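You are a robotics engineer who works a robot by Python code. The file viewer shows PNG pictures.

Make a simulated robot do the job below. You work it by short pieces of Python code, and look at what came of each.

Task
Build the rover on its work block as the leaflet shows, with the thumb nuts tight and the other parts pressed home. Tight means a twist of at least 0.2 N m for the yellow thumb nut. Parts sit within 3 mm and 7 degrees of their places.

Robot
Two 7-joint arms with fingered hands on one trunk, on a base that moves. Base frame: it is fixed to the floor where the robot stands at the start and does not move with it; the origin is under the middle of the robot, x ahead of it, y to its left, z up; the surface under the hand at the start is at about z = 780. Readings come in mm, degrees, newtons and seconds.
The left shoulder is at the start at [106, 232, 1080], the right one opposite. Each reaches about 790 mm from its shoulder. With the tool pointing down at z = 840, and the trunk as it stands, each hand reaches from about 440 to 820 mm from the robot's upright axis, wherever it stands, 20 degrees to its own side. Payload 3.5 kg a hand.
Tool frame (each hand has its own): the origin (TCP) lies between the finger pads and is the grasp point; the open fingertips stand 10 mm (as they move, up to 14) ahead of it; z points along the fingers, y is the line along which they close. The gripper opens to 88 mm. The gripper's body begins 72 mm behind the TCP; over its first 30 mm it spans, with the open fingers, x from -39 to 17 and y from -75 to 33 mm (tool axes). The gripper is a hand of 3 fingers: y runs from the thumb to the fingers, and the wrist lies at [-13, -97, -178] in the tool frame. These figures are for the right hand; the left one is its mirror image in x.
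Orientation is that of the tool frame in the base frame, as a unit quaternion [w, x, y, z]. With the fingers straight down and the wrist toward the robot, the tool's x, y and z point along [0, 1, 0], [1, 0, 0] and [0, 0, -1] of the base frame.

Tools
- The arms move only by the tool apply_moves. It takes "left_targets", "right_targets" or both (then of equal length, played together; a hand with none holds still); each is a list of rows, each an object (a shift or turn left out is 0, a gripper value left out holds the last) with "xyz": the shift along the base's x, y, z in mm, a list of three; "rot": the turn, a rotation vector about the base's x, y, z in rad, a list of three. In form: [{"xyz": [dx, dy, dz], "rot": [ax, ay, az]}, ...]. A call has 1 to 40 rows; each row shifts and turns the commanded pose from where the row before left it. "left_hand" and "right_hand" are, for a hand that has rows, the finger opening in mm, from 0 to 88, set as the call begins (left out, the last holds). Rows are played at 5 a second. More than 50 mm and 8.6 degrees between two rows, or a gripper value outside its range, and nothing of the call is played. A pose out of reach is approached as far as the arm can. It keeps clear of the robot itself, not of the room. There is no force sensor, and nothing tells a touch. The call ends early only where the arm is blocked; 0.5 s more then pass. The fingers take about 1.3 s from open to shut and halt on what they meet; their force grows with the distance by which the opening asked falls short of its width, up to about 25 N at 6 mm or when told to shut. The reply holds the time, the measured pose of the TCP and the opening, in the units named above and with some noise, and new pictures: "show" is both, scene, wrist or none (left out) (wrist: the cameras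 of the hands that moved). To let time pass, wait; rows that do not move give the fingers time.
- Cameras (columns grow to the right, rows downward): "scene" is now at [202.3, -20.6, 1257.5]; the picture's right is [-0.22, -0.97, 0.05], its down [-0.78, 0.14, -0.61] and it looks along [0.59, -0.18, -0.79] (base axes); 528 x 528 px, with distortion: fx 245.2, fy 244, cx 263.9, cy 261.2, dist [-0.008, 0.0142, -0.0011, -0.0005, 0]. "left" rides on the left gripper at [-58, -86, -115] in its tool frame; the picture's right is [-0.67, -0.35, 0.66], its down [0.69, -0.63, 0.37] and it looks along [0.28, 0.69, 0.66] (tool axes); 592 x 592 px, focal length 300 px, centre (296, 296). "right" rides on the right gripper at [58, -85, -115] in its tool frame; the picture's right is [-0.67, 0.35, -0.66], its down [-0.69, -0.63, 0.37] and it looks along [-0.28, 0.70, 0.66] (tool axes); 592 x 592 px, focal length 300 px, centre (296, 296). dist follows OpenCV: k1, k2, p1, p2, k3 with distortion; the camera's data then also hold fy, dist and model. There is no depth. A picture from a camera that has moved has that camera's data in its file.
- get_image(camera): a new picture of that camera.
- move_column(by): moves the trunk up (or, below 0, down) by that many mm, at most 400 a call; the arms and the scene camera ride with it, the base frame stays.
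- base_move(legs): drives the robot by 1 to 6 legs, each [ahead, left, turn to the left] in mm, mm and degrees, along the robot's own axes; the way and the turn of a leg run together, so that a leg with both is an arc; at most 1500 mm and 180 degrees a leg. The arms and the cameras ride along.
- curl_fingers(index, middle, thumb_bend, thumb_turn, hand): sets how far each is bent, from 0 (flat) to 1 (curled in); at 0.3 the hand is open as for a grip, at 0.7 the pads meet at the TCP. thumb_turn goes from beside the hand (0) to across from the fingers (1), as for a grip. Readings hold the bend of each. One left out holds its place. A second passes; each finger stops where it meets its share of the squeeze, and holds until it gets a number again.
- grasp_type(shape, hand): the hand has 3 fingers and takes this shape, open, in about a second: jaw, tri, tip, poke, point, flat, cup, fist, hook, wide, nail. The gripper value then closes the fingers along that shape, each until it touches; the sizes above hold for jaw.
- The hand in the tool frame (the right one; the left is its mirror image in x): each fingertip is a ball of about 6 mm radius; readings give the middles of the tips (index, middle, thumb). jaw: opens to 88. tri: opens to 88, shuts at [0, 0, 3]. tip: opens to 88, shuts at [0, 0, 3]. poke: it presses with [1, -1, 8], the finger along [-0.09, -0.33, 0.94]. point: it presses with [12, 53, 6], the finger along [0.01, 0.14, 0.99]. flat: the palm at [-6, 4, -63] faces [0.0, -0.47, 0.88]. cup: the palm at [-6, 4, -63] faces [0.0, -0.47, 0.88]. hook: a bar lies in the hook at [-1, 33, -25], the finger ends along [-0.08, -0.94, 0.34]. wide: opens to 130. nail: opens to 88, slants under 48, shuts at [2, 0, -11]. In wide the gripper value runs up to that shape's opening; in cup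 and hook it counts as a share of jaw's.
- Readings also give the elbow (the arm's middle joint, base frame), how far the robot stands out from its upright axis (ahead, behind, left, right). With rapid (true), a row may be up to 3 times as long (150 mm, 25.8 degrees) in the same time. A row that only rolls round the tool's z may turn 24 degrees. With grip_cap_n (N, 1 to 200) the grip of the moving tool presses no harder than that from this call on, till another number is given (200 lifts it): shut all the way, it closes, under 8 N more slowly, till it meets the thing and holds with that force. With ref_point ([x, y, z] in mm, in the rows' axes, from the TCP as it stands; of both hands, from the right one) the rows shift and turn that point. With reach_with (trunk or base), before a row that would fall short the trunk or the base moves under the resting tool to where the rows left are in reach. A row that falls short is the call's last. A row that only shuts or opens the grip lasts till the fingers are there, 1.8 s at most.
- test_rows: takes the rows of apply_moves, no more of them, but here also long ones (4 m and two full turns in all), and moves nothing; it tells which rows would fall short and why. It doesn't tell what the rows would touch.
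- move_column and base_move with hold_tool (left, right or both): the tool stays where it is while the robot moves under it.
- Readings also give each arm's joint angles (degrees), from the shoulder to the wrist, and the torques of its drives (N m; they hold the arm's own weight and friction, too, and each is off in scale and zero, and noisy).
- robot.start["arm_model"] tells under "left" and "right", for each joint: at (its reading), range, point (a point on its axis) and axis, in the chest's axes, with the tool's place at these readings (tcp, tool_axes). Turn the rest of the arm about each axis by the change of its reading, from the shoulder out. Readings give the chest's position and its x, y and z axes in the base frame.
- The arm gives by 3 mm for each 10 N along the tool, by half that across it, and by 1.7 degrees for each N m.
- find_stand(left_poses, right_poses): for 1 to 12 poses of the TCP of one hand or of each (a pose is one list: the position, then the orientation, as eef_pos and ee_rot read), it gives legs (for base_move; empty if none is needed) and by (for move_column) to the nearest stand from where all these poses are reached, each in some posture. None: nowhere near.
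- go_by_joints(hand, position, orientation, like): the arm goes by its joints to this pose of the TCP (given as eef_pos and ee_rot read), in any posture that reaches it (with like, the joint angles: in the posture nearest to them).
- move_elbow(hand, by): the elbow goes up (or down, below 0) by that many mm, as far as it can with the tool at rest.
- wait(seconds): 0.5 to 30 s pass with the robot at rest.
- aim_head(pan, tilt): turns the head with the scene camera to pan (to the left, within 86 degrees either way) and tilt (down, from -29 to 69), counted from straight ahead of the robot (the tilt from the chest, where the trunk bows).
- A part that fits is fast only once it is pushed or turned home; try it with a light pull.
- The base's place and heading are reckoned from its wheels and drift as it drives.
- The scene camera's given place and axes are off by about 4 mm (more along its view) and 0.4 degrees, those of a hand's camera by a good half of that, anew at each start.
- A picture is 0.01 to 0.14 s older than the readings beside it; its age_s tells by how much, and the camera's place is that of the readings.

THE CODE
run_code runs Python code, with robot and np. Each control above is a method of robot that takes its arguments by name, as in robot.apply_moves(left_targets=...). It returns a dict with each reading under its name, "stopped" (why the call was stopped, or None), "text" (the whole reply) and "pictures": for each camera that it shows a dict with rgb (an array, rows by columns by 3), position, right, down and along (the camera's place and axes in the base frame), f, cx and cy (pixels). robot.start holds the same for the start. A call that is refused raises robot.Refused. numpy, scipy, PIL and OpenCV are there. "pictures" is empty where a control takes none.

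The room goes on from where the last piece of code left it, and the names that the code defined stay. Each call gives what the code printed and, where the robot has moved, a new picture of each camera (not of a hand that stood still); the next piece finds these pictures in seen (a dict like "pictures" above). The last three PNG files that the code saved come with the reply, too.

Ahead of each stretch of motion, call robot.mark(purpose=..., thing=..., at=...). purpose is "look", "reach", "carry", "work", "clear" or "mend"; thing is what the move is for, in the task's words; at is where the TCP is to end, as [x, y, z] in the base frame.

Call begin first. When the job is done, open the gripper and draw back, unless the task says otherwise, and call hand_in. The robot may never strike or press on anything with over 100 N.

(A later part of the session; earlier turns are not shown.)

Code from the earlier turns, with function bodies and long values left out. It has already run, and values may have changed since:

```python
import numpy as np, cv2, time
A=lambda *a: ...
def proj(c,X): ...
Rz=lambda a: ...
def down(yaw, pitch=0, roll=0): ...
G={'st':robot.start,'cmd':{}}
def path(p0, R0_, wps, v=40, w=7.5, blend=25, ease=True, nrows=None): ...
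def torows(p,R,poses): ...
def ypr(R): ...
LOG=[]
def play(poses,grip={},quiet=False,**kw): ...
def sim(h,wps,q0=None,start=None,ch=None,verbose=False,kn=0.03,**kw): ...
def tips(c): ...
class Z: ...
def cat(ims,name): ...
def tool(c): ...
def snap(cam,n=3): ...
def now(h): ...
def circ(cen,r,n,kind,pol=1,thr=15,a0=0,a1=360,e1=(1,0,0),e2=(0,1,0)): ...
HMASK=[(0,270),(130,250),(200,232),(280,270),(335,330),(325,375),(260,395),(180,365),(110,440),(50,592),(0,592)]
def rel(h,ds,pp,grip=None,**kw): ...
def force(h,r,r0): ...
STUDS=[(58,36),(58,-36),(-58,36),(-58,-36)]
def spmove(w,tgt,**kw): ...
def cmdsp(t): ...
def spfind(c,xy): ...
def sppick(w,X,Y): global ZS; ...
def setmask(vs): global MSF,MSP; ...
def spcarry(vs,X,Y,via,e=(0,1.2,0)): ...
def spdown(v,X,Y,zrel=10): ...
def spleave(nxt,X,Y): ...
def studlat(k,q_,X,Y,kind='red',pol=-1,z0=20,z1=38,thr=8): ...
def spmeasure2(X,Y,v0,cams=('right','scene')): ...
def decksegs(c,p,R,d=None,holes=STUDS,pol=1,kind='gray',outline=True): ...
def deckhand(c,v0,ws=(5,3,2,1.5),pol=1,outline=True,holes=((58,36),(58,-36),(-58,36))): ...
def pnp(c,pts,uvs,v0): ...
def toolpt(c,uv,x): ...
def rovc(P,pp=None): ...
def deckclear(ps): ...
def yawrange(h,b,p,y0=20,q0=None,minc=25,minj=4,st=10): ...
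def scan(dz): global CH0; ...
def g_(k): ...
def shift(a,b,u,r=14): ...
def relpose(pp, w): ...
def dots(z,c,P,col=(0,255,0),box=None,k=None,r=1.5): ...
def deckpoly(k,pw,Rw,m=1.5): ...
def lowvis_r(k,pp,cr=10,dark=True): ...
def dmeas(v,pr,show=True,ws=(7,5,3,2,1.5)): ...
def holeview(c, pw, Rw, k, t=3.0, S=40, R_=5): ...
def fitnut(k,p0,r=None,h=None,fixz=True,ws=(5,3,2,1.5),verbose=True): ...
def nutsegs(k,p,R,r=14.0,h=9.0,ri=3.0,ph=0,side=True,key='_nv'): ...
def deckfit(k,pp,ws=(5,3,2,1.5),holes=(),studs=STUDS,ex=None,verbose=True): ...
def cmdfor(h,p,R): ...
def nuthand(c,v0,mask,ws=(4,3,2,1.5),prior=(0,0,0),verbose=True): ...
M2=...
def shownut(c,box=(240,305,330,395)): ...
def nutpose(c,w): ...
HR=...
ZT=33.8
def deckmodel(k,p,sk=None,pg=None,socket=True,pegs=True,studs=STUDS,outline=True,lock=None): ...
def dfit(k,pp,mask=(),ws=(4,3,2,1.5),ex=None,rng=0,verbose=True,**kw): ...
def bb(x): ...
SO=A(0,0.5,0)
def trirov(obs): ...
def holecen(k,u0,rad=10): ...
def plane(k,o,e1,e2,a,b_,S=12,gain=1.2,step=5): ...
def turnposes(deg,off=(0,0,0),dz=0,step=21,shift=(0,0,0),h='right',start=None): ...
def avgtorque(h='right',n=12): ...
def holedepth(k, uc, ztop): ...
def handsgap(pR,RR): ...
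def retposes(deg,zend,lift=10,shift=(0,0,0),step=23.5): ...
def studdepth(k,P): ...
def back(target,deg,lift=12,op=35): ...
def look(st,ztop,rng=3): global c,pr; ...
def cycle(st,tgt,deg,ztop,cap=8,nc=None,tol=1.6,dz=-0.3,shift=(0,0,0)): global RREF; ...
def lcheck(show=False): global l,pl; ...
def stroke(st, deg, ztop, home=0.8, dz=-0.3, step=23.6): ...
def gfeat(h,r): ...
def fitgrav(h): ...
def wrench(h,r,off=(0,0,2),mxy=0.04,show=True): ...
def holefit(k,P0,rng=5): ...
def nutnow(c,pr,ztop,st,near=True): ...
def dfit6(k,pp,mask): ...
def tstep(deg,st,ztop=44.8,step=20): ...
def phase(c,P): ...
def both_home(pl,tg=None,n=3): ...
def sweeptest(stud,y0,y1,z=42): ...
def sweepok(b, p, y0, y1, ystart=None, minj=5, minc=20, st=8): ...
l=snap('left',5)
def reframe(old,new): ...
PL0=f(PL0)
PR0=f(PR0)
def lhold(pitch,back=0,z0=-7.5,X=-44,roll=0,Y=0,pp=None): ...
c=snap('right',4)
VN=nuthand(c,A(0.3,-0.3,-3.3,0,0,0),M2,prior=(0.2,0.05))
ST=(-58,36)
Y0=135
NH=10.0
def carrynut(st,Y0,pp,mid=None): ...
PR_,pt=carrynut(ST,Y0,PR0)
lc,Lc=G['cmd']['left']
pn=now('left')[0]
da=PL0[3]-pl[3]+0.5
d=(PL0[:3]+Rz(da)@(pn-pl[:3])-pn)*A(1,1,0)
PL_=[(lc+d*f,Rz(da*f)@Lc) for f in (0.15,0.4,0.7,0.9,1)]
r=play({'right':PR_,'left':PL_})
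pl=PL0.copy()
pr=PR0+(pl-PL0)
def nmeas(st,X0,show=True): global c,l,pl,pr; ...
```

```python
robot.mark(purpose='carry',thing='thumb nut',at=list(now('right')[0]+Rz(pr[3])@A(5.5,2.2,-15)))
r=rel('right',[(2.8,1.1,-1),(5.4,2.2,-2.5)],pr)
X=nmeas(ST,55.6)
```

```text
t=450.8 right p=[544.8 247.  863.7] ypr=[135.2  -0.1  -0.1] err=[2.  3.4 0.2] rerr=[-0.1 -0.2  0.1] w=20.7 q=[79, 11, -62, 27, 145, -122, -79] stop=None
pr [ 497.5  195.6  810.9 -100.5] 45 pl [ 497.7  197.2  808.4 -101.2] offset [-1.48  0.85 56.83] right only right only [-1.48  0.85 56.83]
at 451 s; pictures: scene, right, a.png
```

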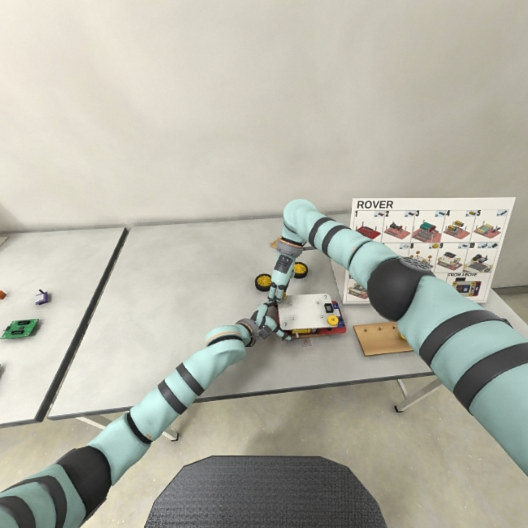

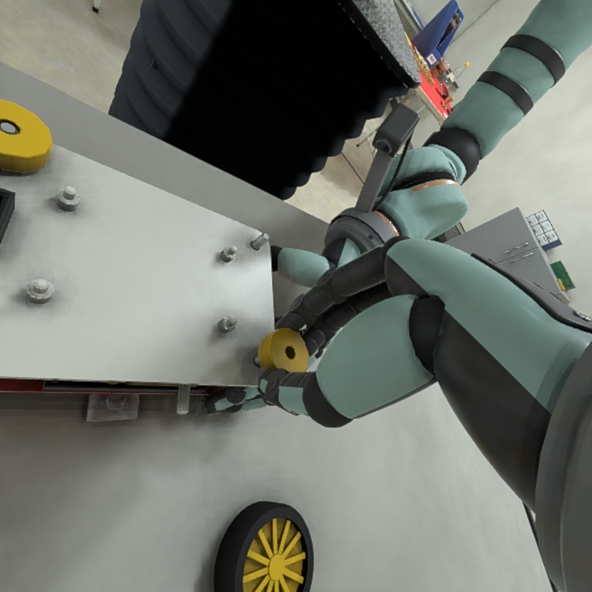

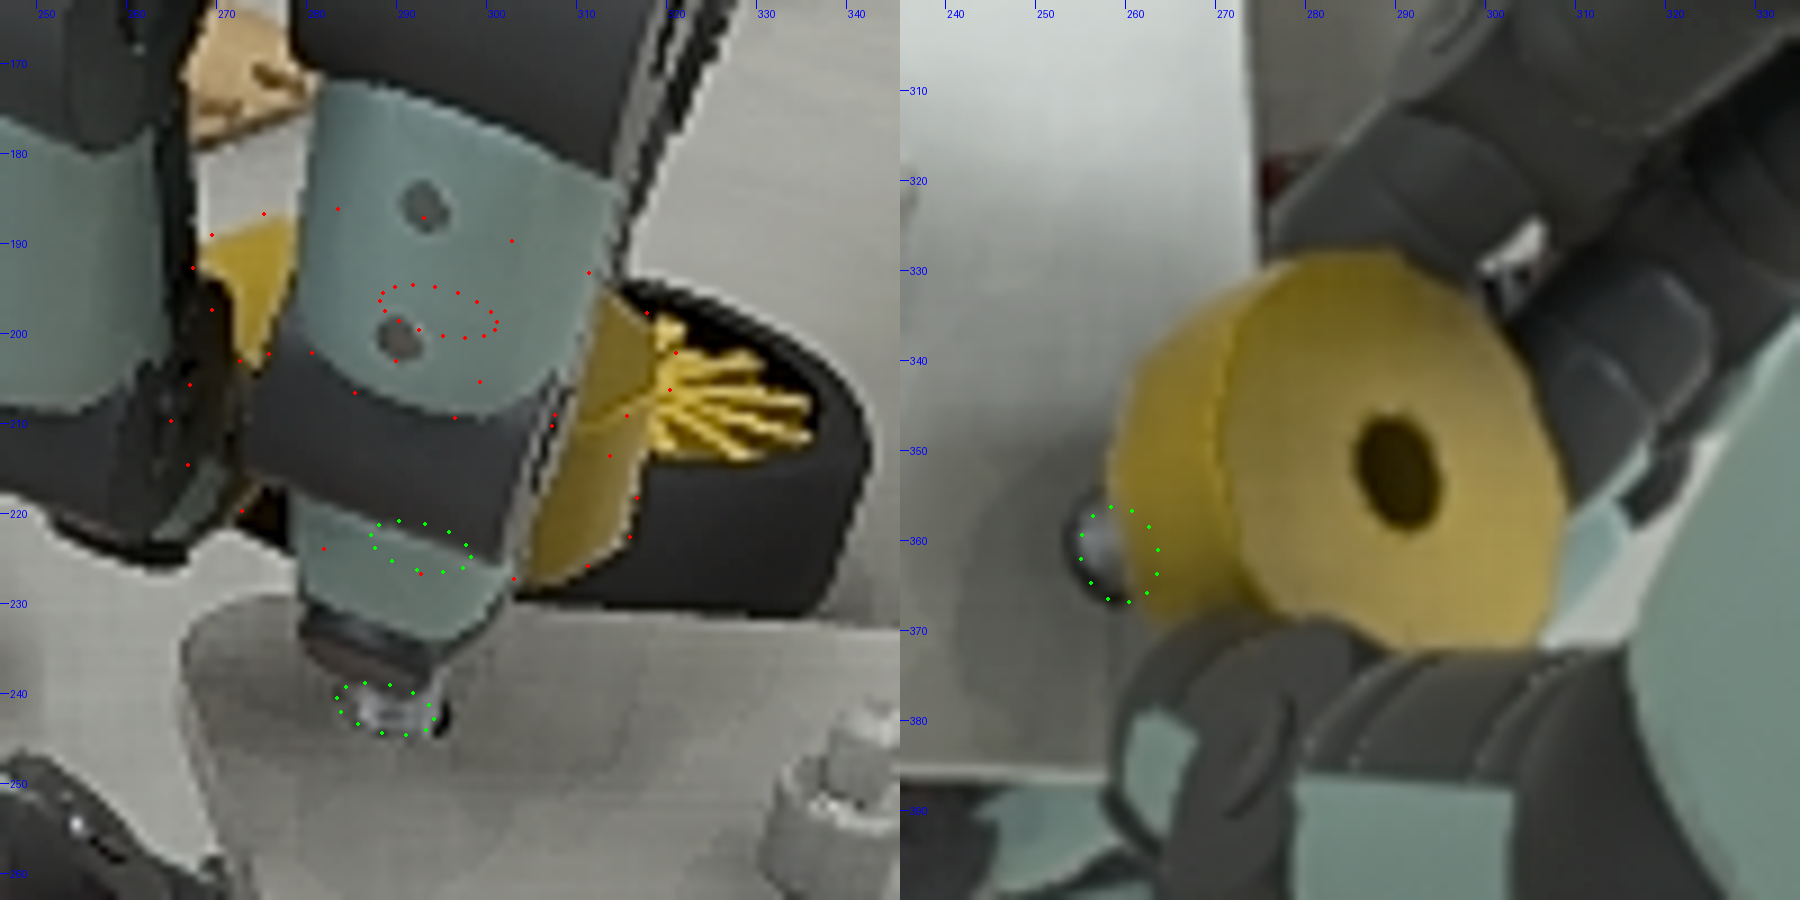

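```python
r=rel('right',[(1.8,-0.7,-1.6)],pr)
X=nmeas(ST,55.2)
```

```text
t=451.5 right p=[542.8 245.9 862.3] ypr=[135.2  -0.1  -0.2] err=[1.1 3.9 0.5] rerr=[-0.1 -0.2  0.1] w=21.2 q=[79, 12, -62, 27, 145, -122, -79] stop=None
pr [ 496.3  196.1  810.4 -100.6] 49 pl [ 497.7  197.2  808.3 -101.2] offset [-0.06  0.12 55.98] right only right only [-0.06  0.12 55.98]
at 451 s; pictures: scene, a.png
```

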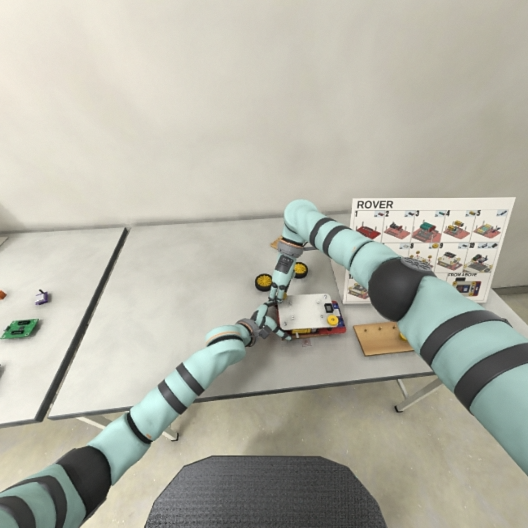

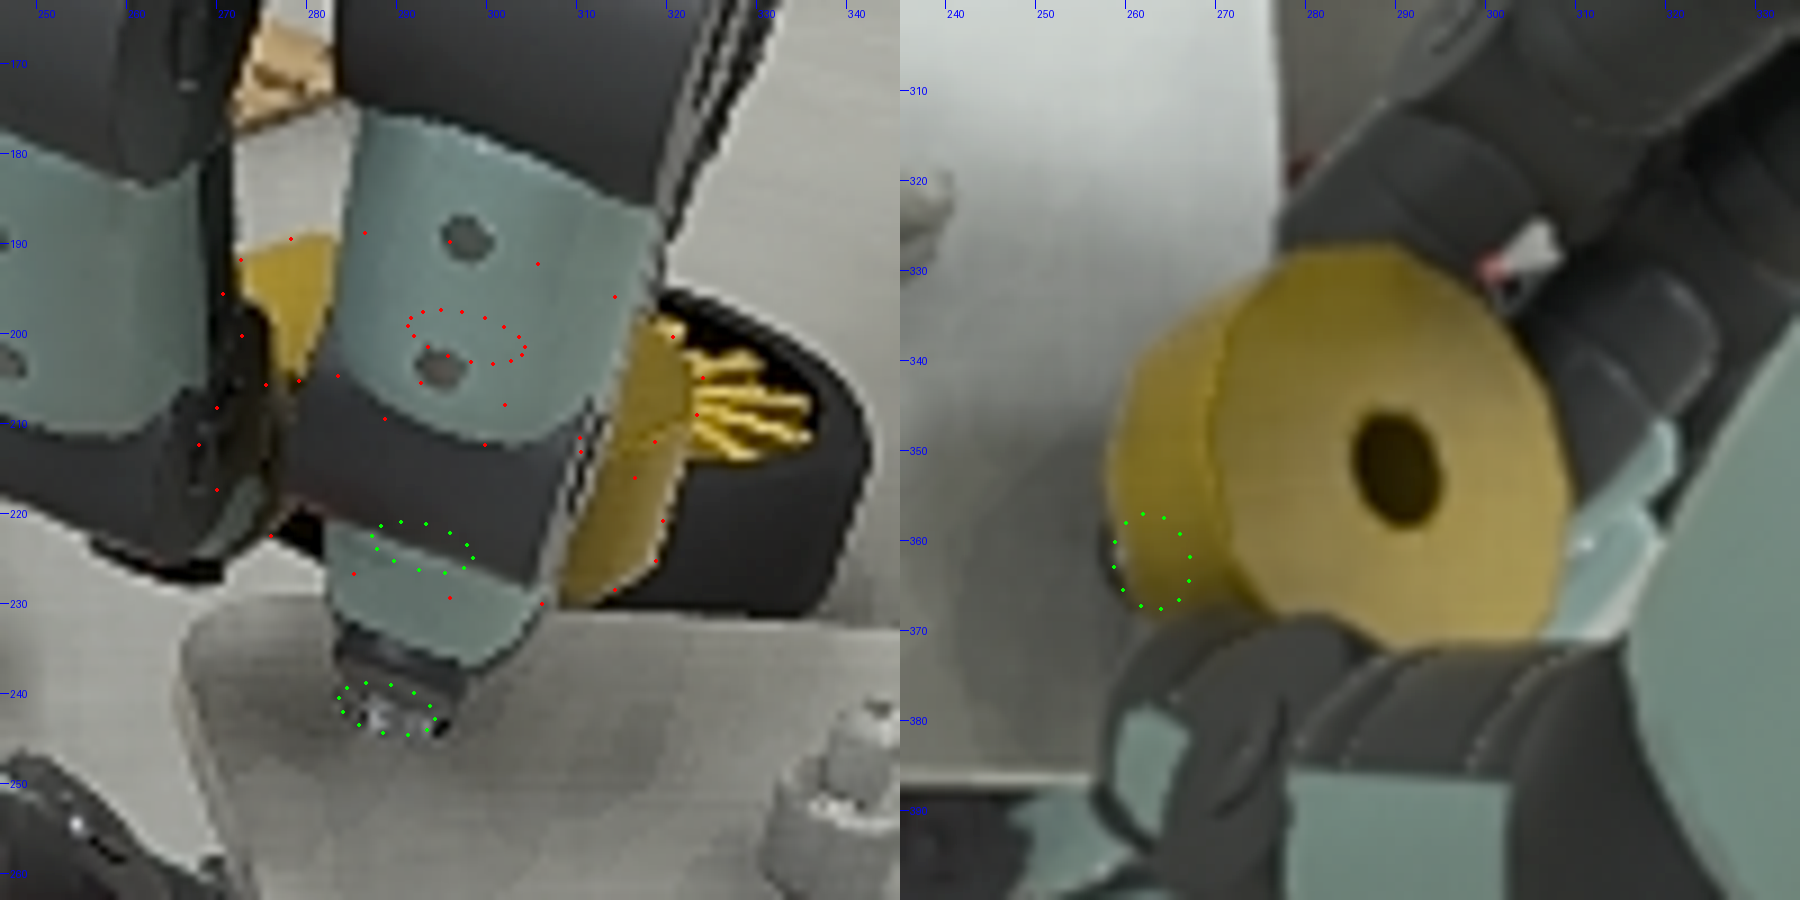

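```python
r0=G['st']
r=rel('right',[(0.1,0,-1.5),(0.1,0,-3.2),(0.1,0,-5)],pr);print(force('right',r,r0));wrench('right',r)
X=nmeas(ST,51)
```

```text
t=452.6 right p=[544.3 245.  856.8] ypr=[135.3  -0.   -0.1] err=[ 2.6  3.1 -0. ] rerr=[-0.  -0.2  0.1] w=20.1 q=[79, 11, -62, 26, 145, -122, -80] stop=None
[-0.6 -2.5  4.3]
452.6 F tool [ 2.4 -4.8  3.8] twist -0.007 +- 0.036 res [-0.5 -2.8  3.1  1.3 -2.9 -0.6  0.7]
pr [ 498.1  195.7  811.3 -100.5] 47 pl [ 497.8  196.9  808.3 -101.3] offset [-1.7  -1.68 46.82] [0.02, 0.02] right only [ 0.73 -0.73 49.6 ]
at 453 s; pictures: scene, right, left, a.png
```

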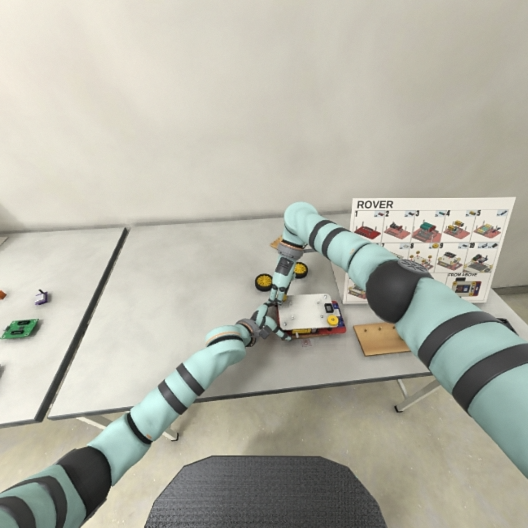

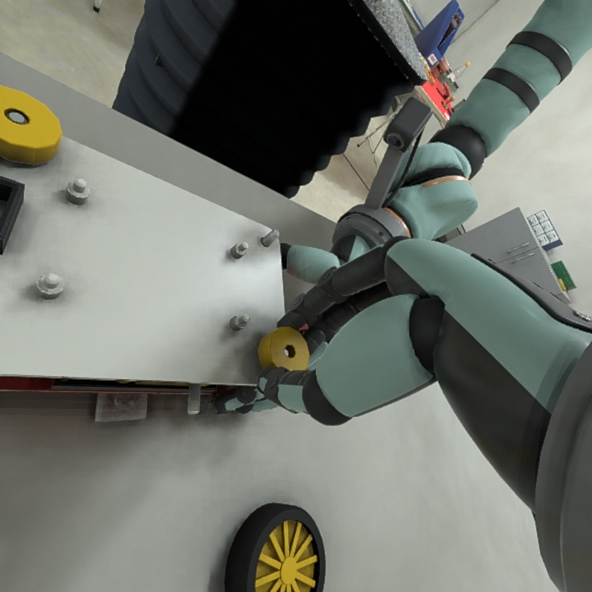

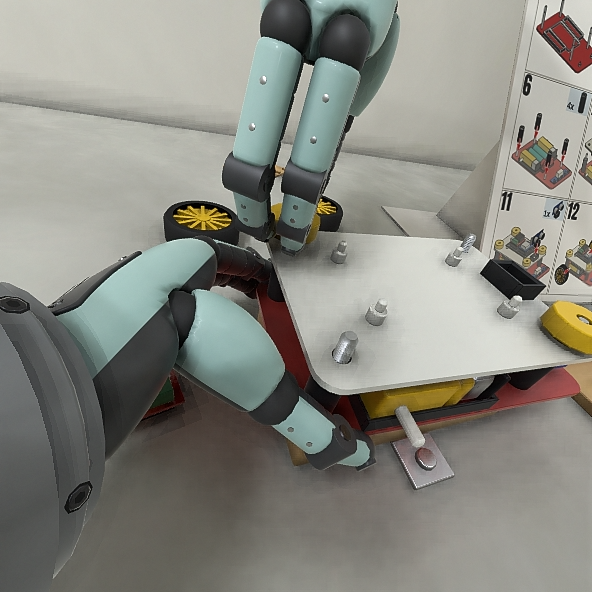

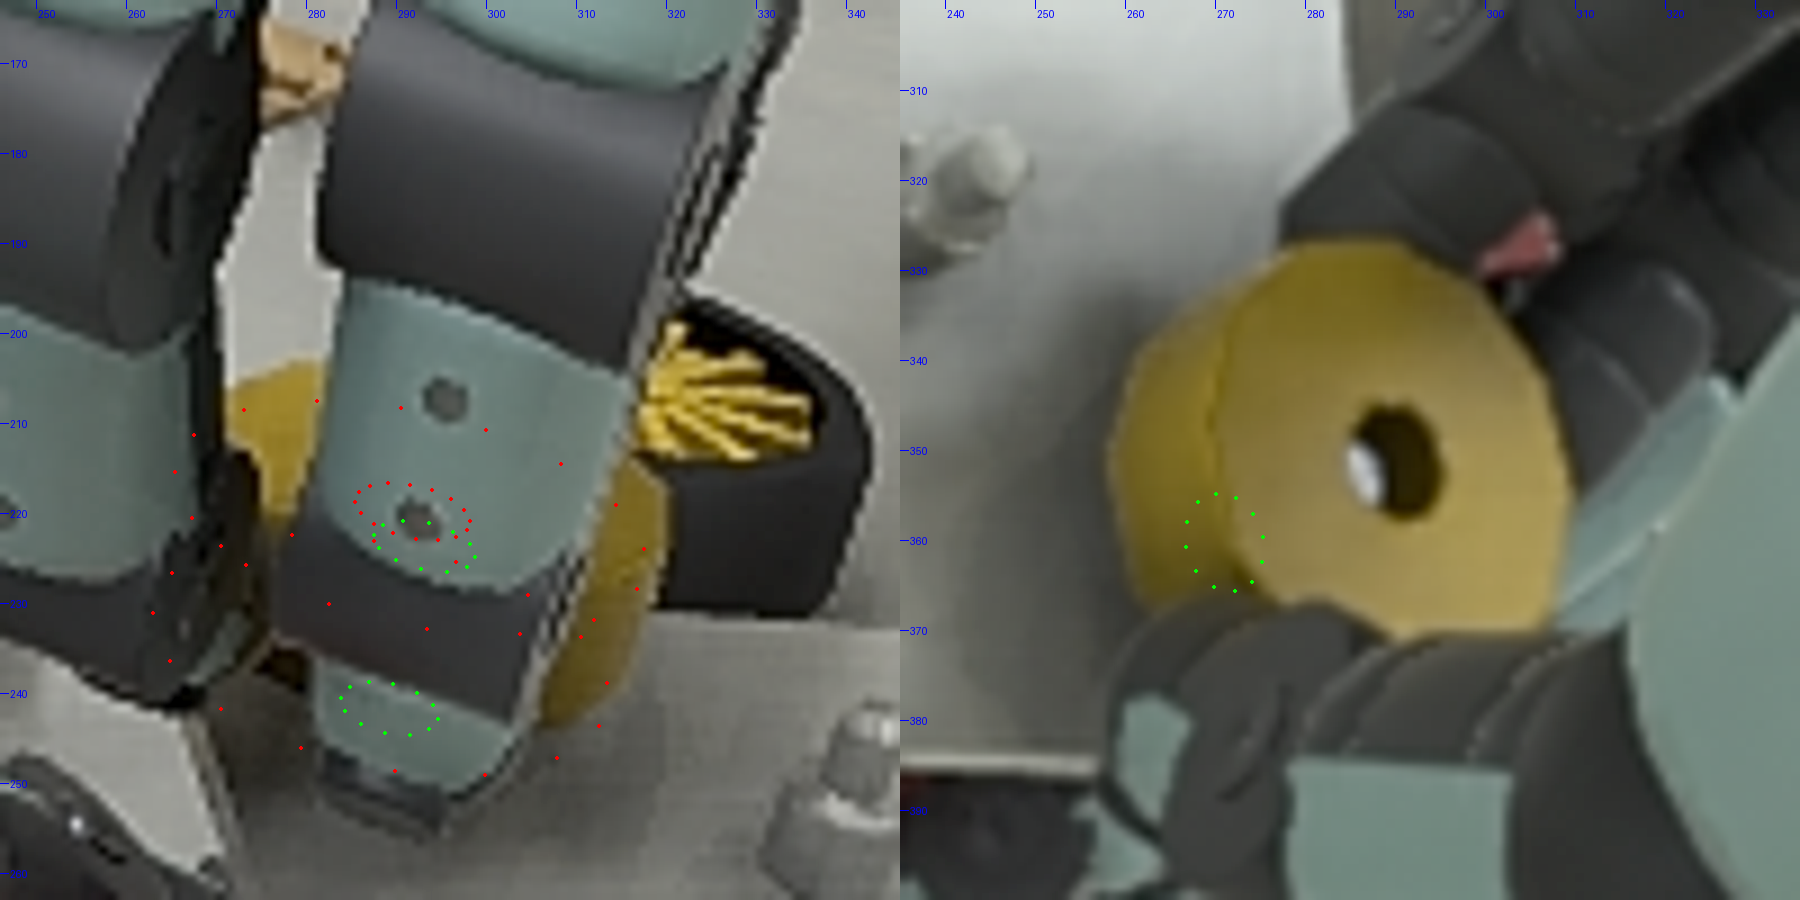

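```python
print(look(ST,49)); print(nutnow(c,pr,48,ST))
print(G['cmd']['right'][0],SO)
```

```text
pr [ 498.1  195.7  811.3 -100.5] nut in tool [-0.2  1.1 -3.5] depth (np.float64(3.49), 172) tq [-1.13, -0.63, 0.01]
(array([-0.21,  1.13, -3.53]), np.float64(3.49))
(array([543.51, 246.91, 859.31]), array([-0.8 ,  1.9 , -2.53]), (np.float64(3.54), 172))
[541.71 241.87 856.82] [0.  0.5 0. ]
at 453 s; pictures: none, as the robot has not moved
```

```python
robot.mark(purpose='work',thing='thumb nut',at=list(now('right')[0]))
pc,Rc=G['cmd']['right']
r=play({'right':turnposes(-212,dz=-1.2,step=23.6,shift=Rc@A(-0.2,0.5,0))});wrench('right',r)
o,dep=look(ST,47.2,rng=5);lcheck()
Z(c,(235,300,335,400),8,1.2).save('a.png')
```

```text
t=454.9 right p=[543.9 247.  855.7] ypr=[-76.6  -0.4  -0. ] err=[2.4 4.6 0.1] rerr=[0.5 0.1 0.3] w=19.9 q=[53, 1, -39, 73, 66, -160, 173] stop=None
454.9 F tool [3.7 0.1 4. ] twist -0.061 +- 0.072 res [ 1.3  1.9  2.2  0.3  1.6  0.4 -0.3]
  pr [ 498.3  197.2  811.9 -100.9] nut in tool [-0.2 -0.6 -3.4] depth (np.float64(3.15), 105) tq [-0.12, 0.09, 0.0]
  pl [ 497.7  197.8  808.8 -101.5] off [ 3.6 -0.5 -0.2] left tips [[-50.9, 54.4, -1.4], [-57.7, 48.1, -15.3], [-43.5, -54.8, -1.6]] err [0.1 3.9 1.4]
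at 455 s; pictures: scene, right, a.png
```

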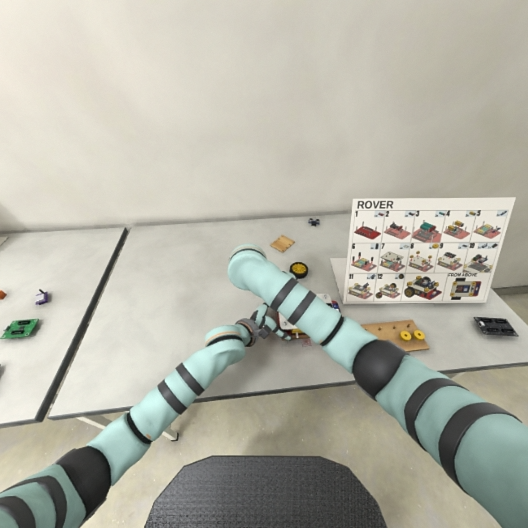

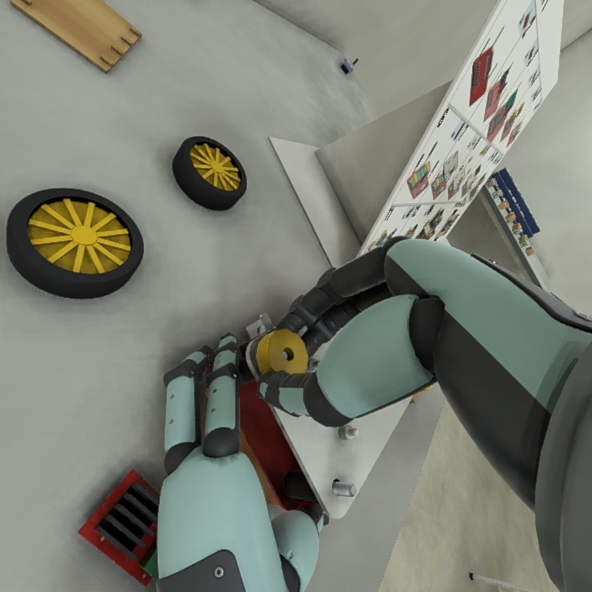

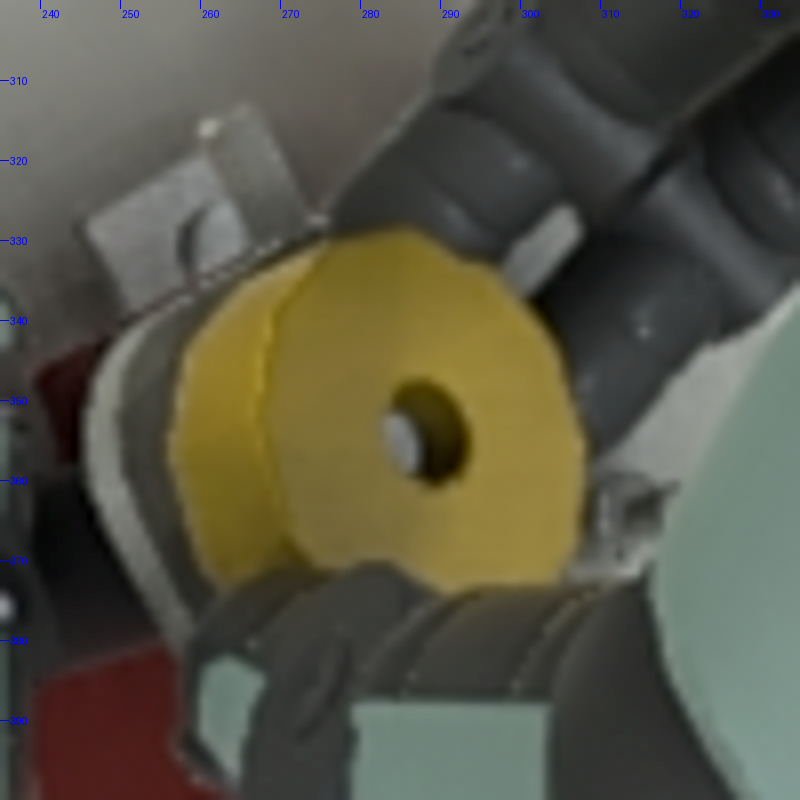

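```python
TURN=212
tg2=G['cmd']['right'][0].copy();tg2[2]=855.4
tg2,dep=cycle(ST,tg2,212,47.1,cap=8,nc=A(0.1,-0.3));TURN+=212
wrench('right',G['st']);lcheck();print(tg2)
```

```text
t=458.7 right p=[543.3 245.5 855.5] ypr=[135.1  -0.2  -0. ] err=[1.8 3.1 0.1] rerr=[-0.3 -0.2 -0. ] w=34.5 q=[78, 11, -58, 27, 140, -123, -78] stop=None
  pr [ 497.8  196.6  811.  -100.3] nut in tool [-1.7  2.4 -2.6] depth (np.float64(3.01), 187) tq [0.47, 0.01, -0.03]
t=459.2 right p=[542.5 247.9 857. ] ypr=[135.1  -0.1  -0. ] err=[1.7 2.4 1.6] rerr=[-0.2 -0.1 -0. ] w=34.5 q=[78, 10, -57, 27, 140, -123, -78] stop=None
  pr [ 497.2  196.4  812.5 -100.1] nut in tool [-0.   0.3 -2.6] depth (np.float64(2.91), 191) tq [0.39, 0.0, -0.03]
t=462.6 right p=[542.1 249.1 854.6] ypr=[-76.9  -0.8  -0.1] err=[ 1.3  3.6 -0.5] rerr=[ 0.8  0.2 -0.1] w=20.5 q=[52, -1, -36, 73, 61, -160, 170] stop=None
  pr [ 496.6  197.3  811.9 -100.2] nut in tool [-0.9  1.  -3.7] depth (np.float64(2.48), 144) tq [0.18, -0.2, -0.11]
462.6 F tool [-3.3 -1.1  1.4] twist 0.055 +- 0.07 res [ 2.2  1.8  1.8 -0.1  2.   0.  -0.1]
  pl [ 497.7  197.5  808.9 -100.6] off [ 3.9 -0.5 -0.1] left tips [[-49.9, 52.7, -3.1], [-54.8, 49.5, -15.7], [-43.9, -54.7, -2.2]] err [0.4 3.2 1.2]
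[540.8  245.54 855.41]
at 463 s; pictures: scene
```

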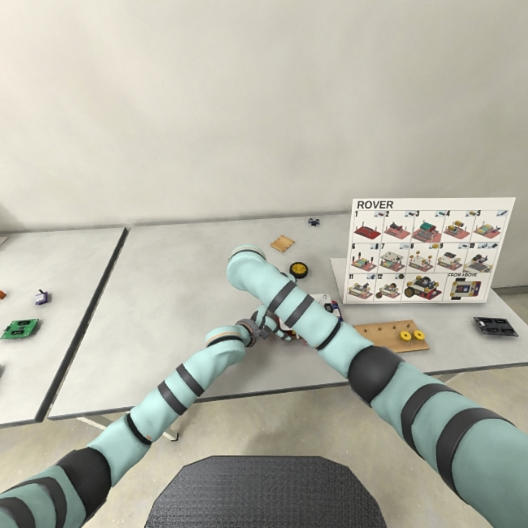

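```python
pc,Rc=G['cmd']['right'];SH2=Rc@A(-1.0,1.3,0)*A(1,1,0);print(SH2)
for i in range(2):
    tg2[2]-=0.25
    tg2,dep=cycle(ST,tg2,212,44+dep,cap=8,nc=A(0.1,-0.3),shift=SH2,tol=1.9);TURN+=212
    lcheck()
print(tg2,TURN)
```

```text
[-0.68 -1.49  0.  ]
t=465.7 right p=[542.1 248.7 856. ] ypr=[135.2   0.2   0. ] err=[1.3 3.2 0.9] rerr=[-0.   0.1  0. ] w=34.6 q=[78, 10, -58, 27, 141, -123, -79] stop=None
  pr [497.6 197.2 811.4 -99.8] nut in tool [-0.6  0.4 -1.9] depth (np.float64(2.42), 222) tq [0.32, 0.11, 0.01]
t=469.2 right p=[541.  246.7 855. ] ypr=[-76.8  -0.3  -0. ] err=[0.9 2.6 0.1] rerr=[0.4 0.1 0.1] w=18.4 q=[52, 0, -38, 73, 65, -161, 173] stop=None
  pr [ 496.5  196.7  811.7 -100.3] nut in tool [ 0.4 -0.5 -2.5] depth (np.float64(1.86), 157) tq [-0.8, -0.73, 0.02]
  pl [ 497.9  197.6  808.1 -100.7] off [ 3.8 -0.3 -0.9] left tips [[-50.3, 52.9, -2.1], [-56.1, 48.9, -14.3], [-44.3, -55.4, -1.4]] err [0.8 3.9 0.9]
t=472.5 right p=[541.5 246.8 856. ] ypr=[135.3  -0.1  -0.2] err=[0.7 1.3 1.1] rerr=[-0.  -0.2  0.2] w=34.5 q=[78, 11, -59, 28, 141, -122, -79] stop=None
  pr [ 497.   195.   811.5 -100. ] nut in tool [-0.5  0.  -1.4] depth (np.float64(1.85), 241) tq [0.29, 0.11, 0.01]
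t=475.9 right p=[540.6 247.4 854.7] ypr=[-76.9  -0.6   0. ] err=[0.5 3.3 0.1] rerr=[ 0.7  0.1 -0. ] w=19.1 q=[52, 0, -38, 73, 65, -161, 173] stop=None
  pr [496.1 196.2 811.7 -99.9] nut in tool [-0.3  0.5 -2.2] depth (np.float64(1.32), 164) tq [-0.39, -0.79, -0.1]
  pl [ 497.5  197.1  808.1 -100.4] off [ 4.4 -0.6 -0.9] left tips [[-50.6, 52.9, -1.8], [-56.8, 48.7, -15.0], [-45.1, -55.4, -0.1]] err [0.2 4.2 1.2]
[540.8  245.54 854.91] 848
at 476 s; pictures: scene, left
```

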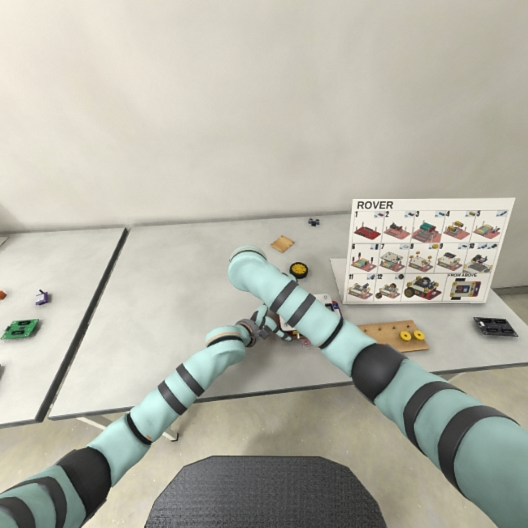

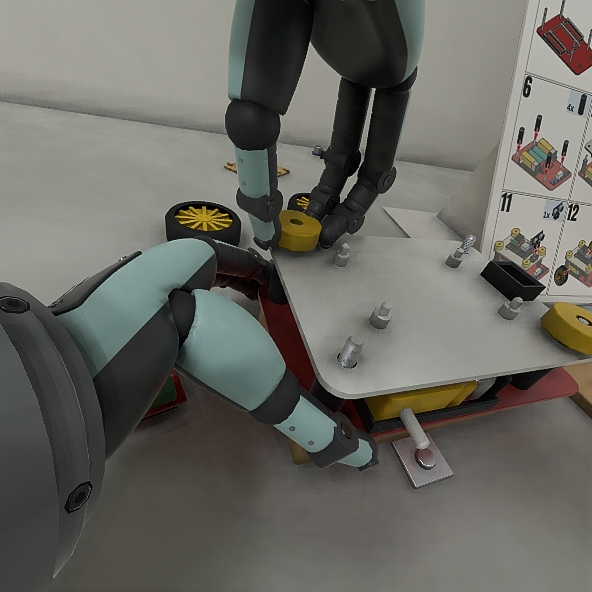

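```python
for cap in (9,13):
    tg2[2]-=0.45
    tg2,dep=cycle(ST,tg2,212,44+dep,cap=cap,nc=A(0.1,-0.3),shift=SH2,tol=1.9);TURN+=212
    wrench('right',G['st']);lcheck()
print(tg2,TURN)
Z(c,(235,300,335,400),8,1.2).save('a.png')
```

```text
t=479.2 right p=[539.5 247.2 854.8] ypr=[135.2   0.   -0.1] err=[-1.3  1.6  0.3] rerr=[-0.  -0.1  0.1] w=34.5 q=[77, 11, -58, 29, 141, -123, -78] stop=None
  pr [496.6 195.5 810.6 -99.6] nut in tool [-1.5 -0.6 -1.1] depth (np.float64(1.36), 236) tq [0.31, 0.13, 0.0]
t=482.6 right p=[539.9 246.6 854.7] ypr=[-76.8  -0.8   0.3] err=[-0.2  2.6  0.5] rerr=[ 0.9 -0.1  0.1] w=21.5 q=[51, -1, -36, 74, 60, -160, 170] stop=None
  pr [ 496.   195.7  811.8 -100.1] nut in tool [ 0.7  0.4 -1.8] depth (np.float64(0.78), 171) tq [-0.54, -0.59, -0.07]
482.6 F tool [0.  1.9 1.1] twist -0.069 +- 0.07 res [ 1.6  0.4  1.1 -0.6  1.2 -0.1 -0.1]
  pl [ 497.2  195.6  808.4 -100.6] off [ 5.9 -0.6 -0.6] left tips [[-51.7, 53.8, -2.0], [-56.6, 48.1, -14.5], [-44.4, -54.3, -1.4]] err [0.2 2.7 1.4]
t=485.8 right p=[540.2 246.2 854.1] ypr=[135.1   0.1  -0.2] err=[-0.6  0.6  0.1] rerr=[ 0.1 -0.  -0. ] w=34.9 q=[77, 11, -58, 28, 141, -122, -78] stop=None
  pr [496.5 194.8 810.9 -99.9] nut in tool [-1.5 -0.2 -1.6] depth (np.float64(0.75), 239) tq [0.29, 0.14, 0.03]
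t=489.2 right p=[540.1 246.3 853.8] ypr=[-76.9  -0.6  -0.2] err=[-0.   2.3  0.1] rerr=[ 0.6  0.3 -0. ] w=17.3 q=[51, -2, -35, 73, 59, -160, 169] stop=None
  pr [496.8 195.7 811.2 -99.9] nut in tool [ 1.1  0.4 -1.5] depth (np.float64(0.44), 175) tq [-0.84, -0.94, -0.06]
489.2 F tool [-1.7  2.8 -0.6] twist -0.025 +- 0.07 res [ 1.3  0.1 -0.  -0.7  0.6 -0.2  0.1]
  pl [ 497.5  195.3  808.4 -100.4] off [ 6.2 -0.3 -0.6] left tips [[-50.6, 52.8, -1.3], [-55.8, 48.7, -15.4], [-45.7, -53.3, -2.3]] err [0.2 2.5 1.1]
[540.8  245.54 854.01] 1272
at 489 s; pictures: scene, a.png
```

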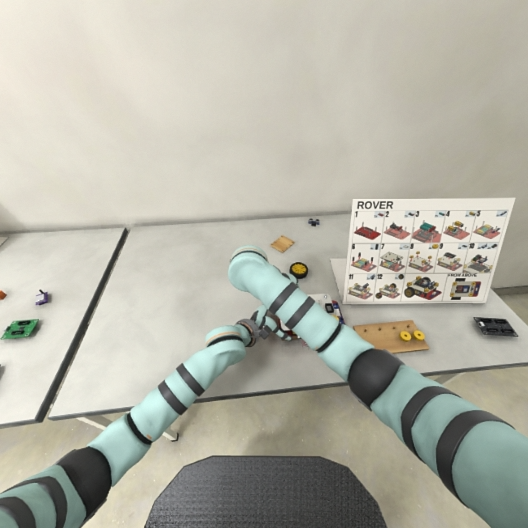

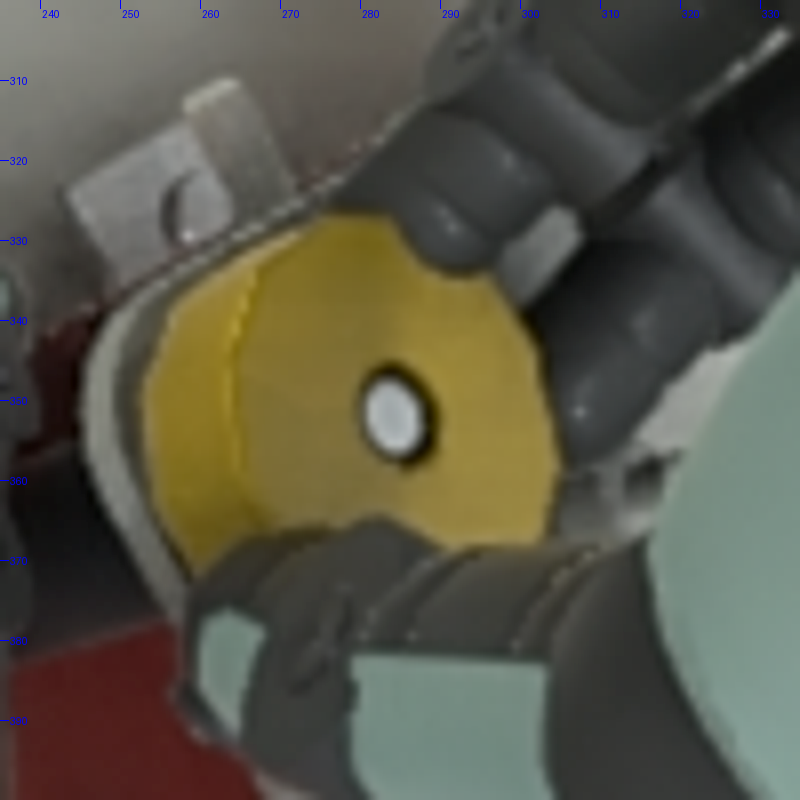

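```python
print(G['st']['right_fingertips'],G['st'].get('right_finger bends'))
print(((tips(c)-pr[:3])@Rz(pr[3])-A(*ST,0)).round(1))
l=snap('left',5)
z=Z(l,(240,170,360,290),7,1.3)
P=rovc(A(*ST,44.2)+SO,pl)
for r_,dz in ((12.7,0),(12.7,8.3),(3.1,0)): dots(z,l,circ(P-A(0,0,dz),r_,16,'gray')[0],(255,0,0),box=(240,170),k=7)
z.save('a.png')
for r in LOG[-40:]:
    if 'right_fingertips' in r: print(r['t'],r['right_gripper_width'],r['right_fingertips'])
```

```text
[[5.3, 14.0, 3.0], [-9.6, 13.9, 2.6], [-0.1, -13.7, 2.1]] None
[[ 11.4   8.3  39.4]
 [ 17.2  -5.4  39.8]
 [-11.9  -7.4  40.6]]
423.3 34.2 [[4.5, 23.2, 3.7], [-9.3, 22.2, 3.7], [-0.5, -24.6, 2.5]]
424.4 21.4 [[5.2, 16.3, 3.5], [-9.0, 15.1, 2.1], [0.6, -16.0, 1.7]]
425.3 20.3 [[6.6, 14.9, 3.2], [-10.7, 15.6, 2.0], [-0.7, -14.2, 1.9]]
426.2 18.8 [[6.6, 14.9, 3.2], [-9.0, 15.2, 2.2], [-0.7, -14.2, 1.9]]
427.1 18.8 [[6.0, 15.4, 3.5], [-9.2, 15.6, 2.9], [1.2, -14.8, 1.7]]
427.9 18.9 [[5.7, 15.0, 2.9], [-9.2, 15.6, 2.9], [1.2, -14.8, 1.7]]
430.9 35.0 [[4.5, 22.9, 2.8], [-9.2, 22.8, 2.3], [-0.1, -23.6, 2.5]]
432.0 23.8 [[4.0, 16.4, 1.7], [-9.2, 16.6, 1.5], [1.1, -15.7, 2.2]]
432.9 19.4 [[6.0, 14.1, 3.4], [-9.4, 15.0, 1.4], [-5.3, -15.1, 1.3]]
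433.7 19.1 [[5.6, 15.2, 2.9], [-9.0, 13.2, 2.4], [-4.1, -14.0, 1.7]]
434.6 18.3 [[6.1, 15.6, 2.7], [-8.8, 15.0, 1.2], [-2.9, -13.7, 1.7]]
435.5 16.9 [[6.1, 15.6, 2.7], [-9.7, 14.1, 1.8], [-2.8, -12.2, 0.9]]
436.2 16.9 [[6.1, 15.6, 2.7], [-9.3, 12.6, 2.1], [-2.8, -12.2, 0.9]]
437.2 17.1 [[7.2, 18.0, 4.3], [-9.0, 9.7, 1.2], [2.8, -12.4, 2.8]]
439.1 42.4 [[4.4, 27.1, 2.9], [-10.6, 27.1, 3.5], [-0.1, -28.3, 1.8]]
441.1 42.4 [[4.4, 27.1, 2.9], [-10.6, 27.1, 3.5], [-0.1, -28.3, 1.8]]
444.1 42.4 [[4.4, 27.1, 2.9], [-10.6, 27.1, 3.5], [-0.1, -28.3, 1.8]]
445.4 42.4 [[4.4, 27.1, 2.9], [-10.6, 27.1, 3.5], [-0.1, -28.3, 1.8]]
446.7 21.0 [[5.3, 16.4, 3.4], [-9.9, 14.0, 1.8], [0.2, -16.9, 2.3]]
449.9 20.3 [[5.3, 16.4, 3.4], [-9.9, 14.0, 1.8], [1.7, -15.2, 2.3]]
450.8 20.7 [[5.3, 16.4, 3.4], [-9.9, 14.0, 1.8], [-0.6, -14.7, 2.1]]
451.5 21.2 [[4.9, 15.0, 3.3], [-9.9, 14.0, 1.8], [-0.3, -14.9, 2.5]]
452.6 20.1 [[5.1, 16.4, 2.9], [-9.9, 14.0, 1.8], [-0.3, -14.9, 2.5]]
454.9 19.9 [[5.5, 14.2, 2.5], [-10.7, 12.6, 2.3], [-1.2, -16.2, 2.2]]
458.7 34.5 [[4.9, 22.5, 3.0], [-10.2, 24.2, 3.6], [-0.2, -24.0, 2.0]]
459.2 34.5 [[4.9, 22.5, 3.0], [-10.2, 24.2, 3.6], [-0.2, -24.0, 2.0]]
460.3 21.2 [[4.6, 16.1, 2.8], [-9.0, 16.7, 2.8], [-0.2, -16.7, 2.8]]
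462.6 20.5 [[4.6, 16.1, 2.8], [-9.0, 16.7, 2.8], [-0.5, -15.2, 1.4]]
465.7 34.6 [[5.6, 22.9, 2.8], [-9.0, 23.3, 3.3], [-0.3, -23.3, 1.2]]
466.8 22.6 [[5.1, 15.6, 3.1], [-9.0, 13.5, 2.8], [-0.4, -18.4, 2.0]]
469.2 18.4 [[4.9, 14.8, 2.9], [-8.2, 12.5, 1.9], [-0.2, -17.7, 2.7]]
472.5 34.5 [[5.0, 23.8, 3.0], [-9.9, 22.1, 2.5], [-0.4, -24.2, 1.7]]
473.6 24.5 [[5.1, 15.2, 2.3], [-9.7, 16.9, 2.0], [-1.0, -17.8, 2.0]]
475.9 19.1 [[4.5, 15.8, 2.4], [-9.0, 15.0, 2.7], [1.2, -14.8, 1.7]]
479.2 34.5 [[4.4, 23.7, 3.4], [-9.3, 24.3, 3.5], [-0.4, -23.3, 2.5]]
480.3 22.1 [[4.7, 14.9, 3.0], [-8.0, 16.9, 1.6], [0.3, -17.1, 2.3]]
482.6 21.5 [[5.3, 15.3, 2.7], [-9.4, 16.3, 2.5], [1.0, -16.2, 2.2]]
485.8 34.9 [[5.4, 22.4, 2.7], [-8.9, 23.1, 2.9], [0.0, -23.6, 2.9]]
486.9 21.1 [[5.3, 15.9, 2.6], [-8.8, 15.2, 1.6], [-0.5, -16.1, 1.9]]
489.2 17.3 [[5.3, 14.0, 3.0], [-9.6, 13.9, 2.6], [-0.1, -13.7, 2.1]]
at 489 s; pictures: a.png
```

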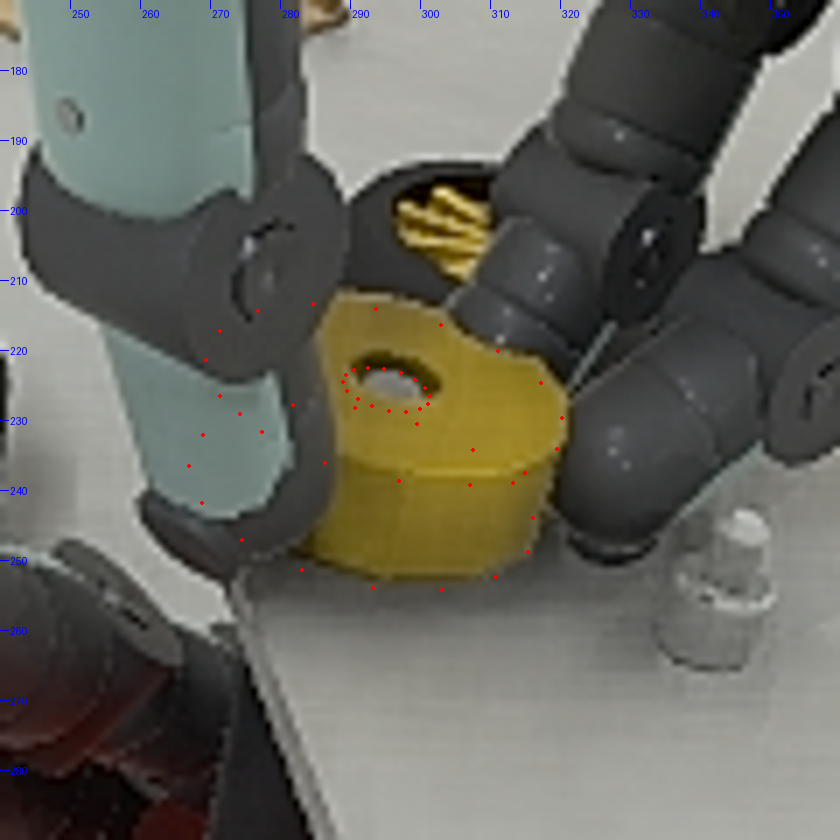

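```python
tg2=tg2+A(1.1,0.9,0)
back(tg2,212);o,dep=look(ST,44.4)
RREF=play({'right':[G['cmd']['right']]},{'right':11},grip_cap_n=16,quiet=True);wrench('right',RREF)
c=snap('right',4);P,_,_=nutnow(c,pr,44.4,ST);print('phase0',phase(c,P))
x=tstep(94,ST,44.2,step=23.6);TURN+=94
```

```text
t=492.3 right p=[540.8 246.6 853.6] ypr=[135.    0.1   0.1] err=[-1.1  0.1 -0.4] rerr=[-0.1  0.1 -0.1] w=34.8 q=[78, 10, -58, 26, 140, -123, -79] stop=None
  pr [496.9 194.4 811.1 -99.2] nut in tool [-0.5 -0.  -1.8] depth (np.float64(0.43), 238) tq [0.34, 0.11, 0.0]
493.4 F tool [-1.6  2.9 -1.8] twist 0.065 +- 0.036 res [-1.1  3.  -1.6  0.8  1.7  0.5 -0.4]
phase0 (24.0, np.float64(0.13), np.float64(0.23))
t=494.7 right p=[540.4 249.2 852.9] ypr=[40.9  0.2  0.1] err=[-1.5  2.8 -1.1] rerr=[ 0.2  0.  -0.2] w=18.5 q=[62, 41, -66, 92, 78, -55, 22] stop=None
494.7 F tool [-2.4  4.8 -0.9] twist 0.025 +- 0.043 res [ 1.3  1.2 -1.   1.4 -0.9  0.5  0.2]
  pr [497.1 196.3 810.6 -99.6] nut in tool [-1.7  1.1 -1.9] depth (np.float64(0.27), 114) tq [-0.55, 0.96, -0.02]
  phase (9.0, np.float64(0.12), np.float64(0.19)) [[7.0, 14.3, 2.6], [-9.1, 15.1, 2.7], [-2.3, -13.7, 0.9]]
at 495 s; pictures: scene, right
```

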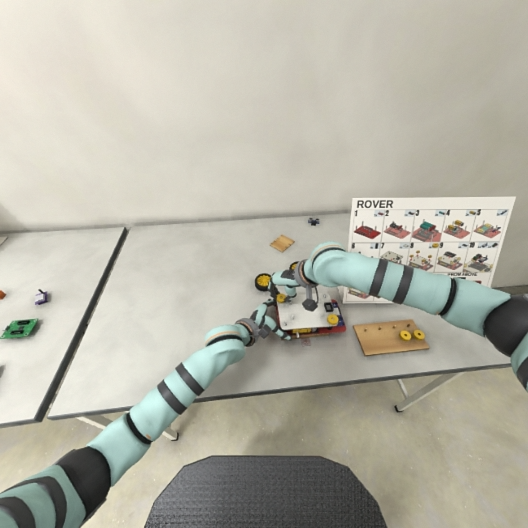

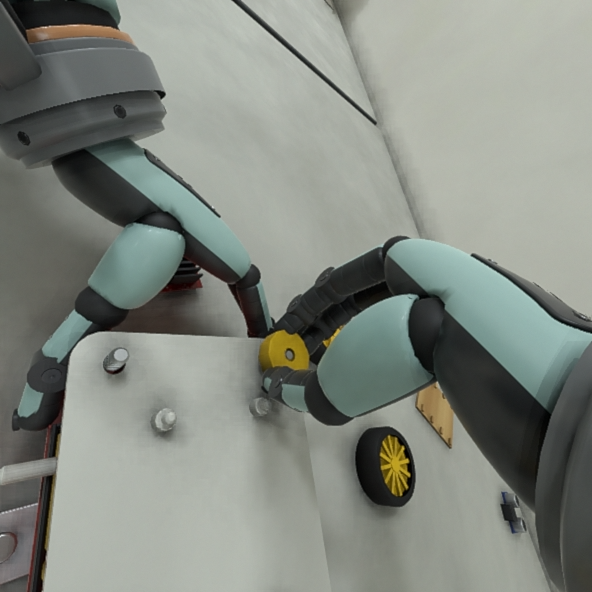

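```python
x=tstep(70,ST,44.1,step=23.6);TURN+=70;lcheck()
if x[5]<0.25:
    x=tstep(47,ST,44.1,step=23.6);TURN+=47;lcheck()
Z(c,(235,300,335,400),8,1.2).save('a.png')
```

```text
t=495.9 right p=[541.4 248.4 854.7] ypr=[-28.5   0.    0.3] err=[-0.5  2.   0.7] rerr=[ 0.3 -0.1  0.4] w=18.0 q=[56, 24, -59, 95, 55, -113, 119] stop=None
495.9 F tool [-3.2 -1.8 -3.5] twist 0.141 +- 0.045 res [ 0.8 -1.4 -0.5 -0.4 -0.2 -0.6  0.1]
  pr [ 496.1  195.2  812.9 -100.1] nut in tool [-2.3  0.5 -2.3] depth (np.float64(0.0), 132) tq [-0.66, -0.72, 0.0]
  phase (15.0, np.float64(0.13), np.float64(0.21)) [[7.0, 14.3, 2.6], [-9.1, 15.1, 2.7], [-2.5, -13.0, 2.2]]
  pl [ 496.9  195.5  808.6 -100.4] off [ 6.  -1.  -0.4] left tips [[-50.2, 53.0, -1.3], [-56.8, 48.3, -15.4], [-45.4, -54.8, -0.7]] err [-0.2  3.5  1.8]
t=496.8 right p=[541.4 247.  854. ] ypr=[-75.5  -0.5  -0. ] err=[-0.5  0.6  0. ] rerr=[0.6 0.1 0.3] w=17.8 q=[52, 1, -38, 74, 64, -160, 171] stop=None
496.8 F tool [ 3.9 -0.8 -0.7] twist 0.015 +- 0.071 res [ 2.   1.7  1.4 -0.1  1.7  0.2 -0.1]
  pr [ 496.2  196.8  811.8 -101. ] nut in tool [-0.5  0.1 -1.9] depth (np.float64(0.22), 164) tq [-0.41, -0.1, 0.1]
  phase (3.0, np.float64(0.15), np.float64(0.23)) [[7.0, 14.3, 2.6], [-9.1, 14.4, 2.3], [-4.1, -13.2, 2.0]]
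  pl [ 496.3  197.2  809.  -101.4] off [ 4.5 -1.8 -0. ] left tips [[-50.5, 53.5, -1.4], [-57.5, 48.1, -15.7], [-45.8, -54.6, -1.7]] err [0.5 4.5 2.2]
at 497 s; pictures: scene, right, a.png
```

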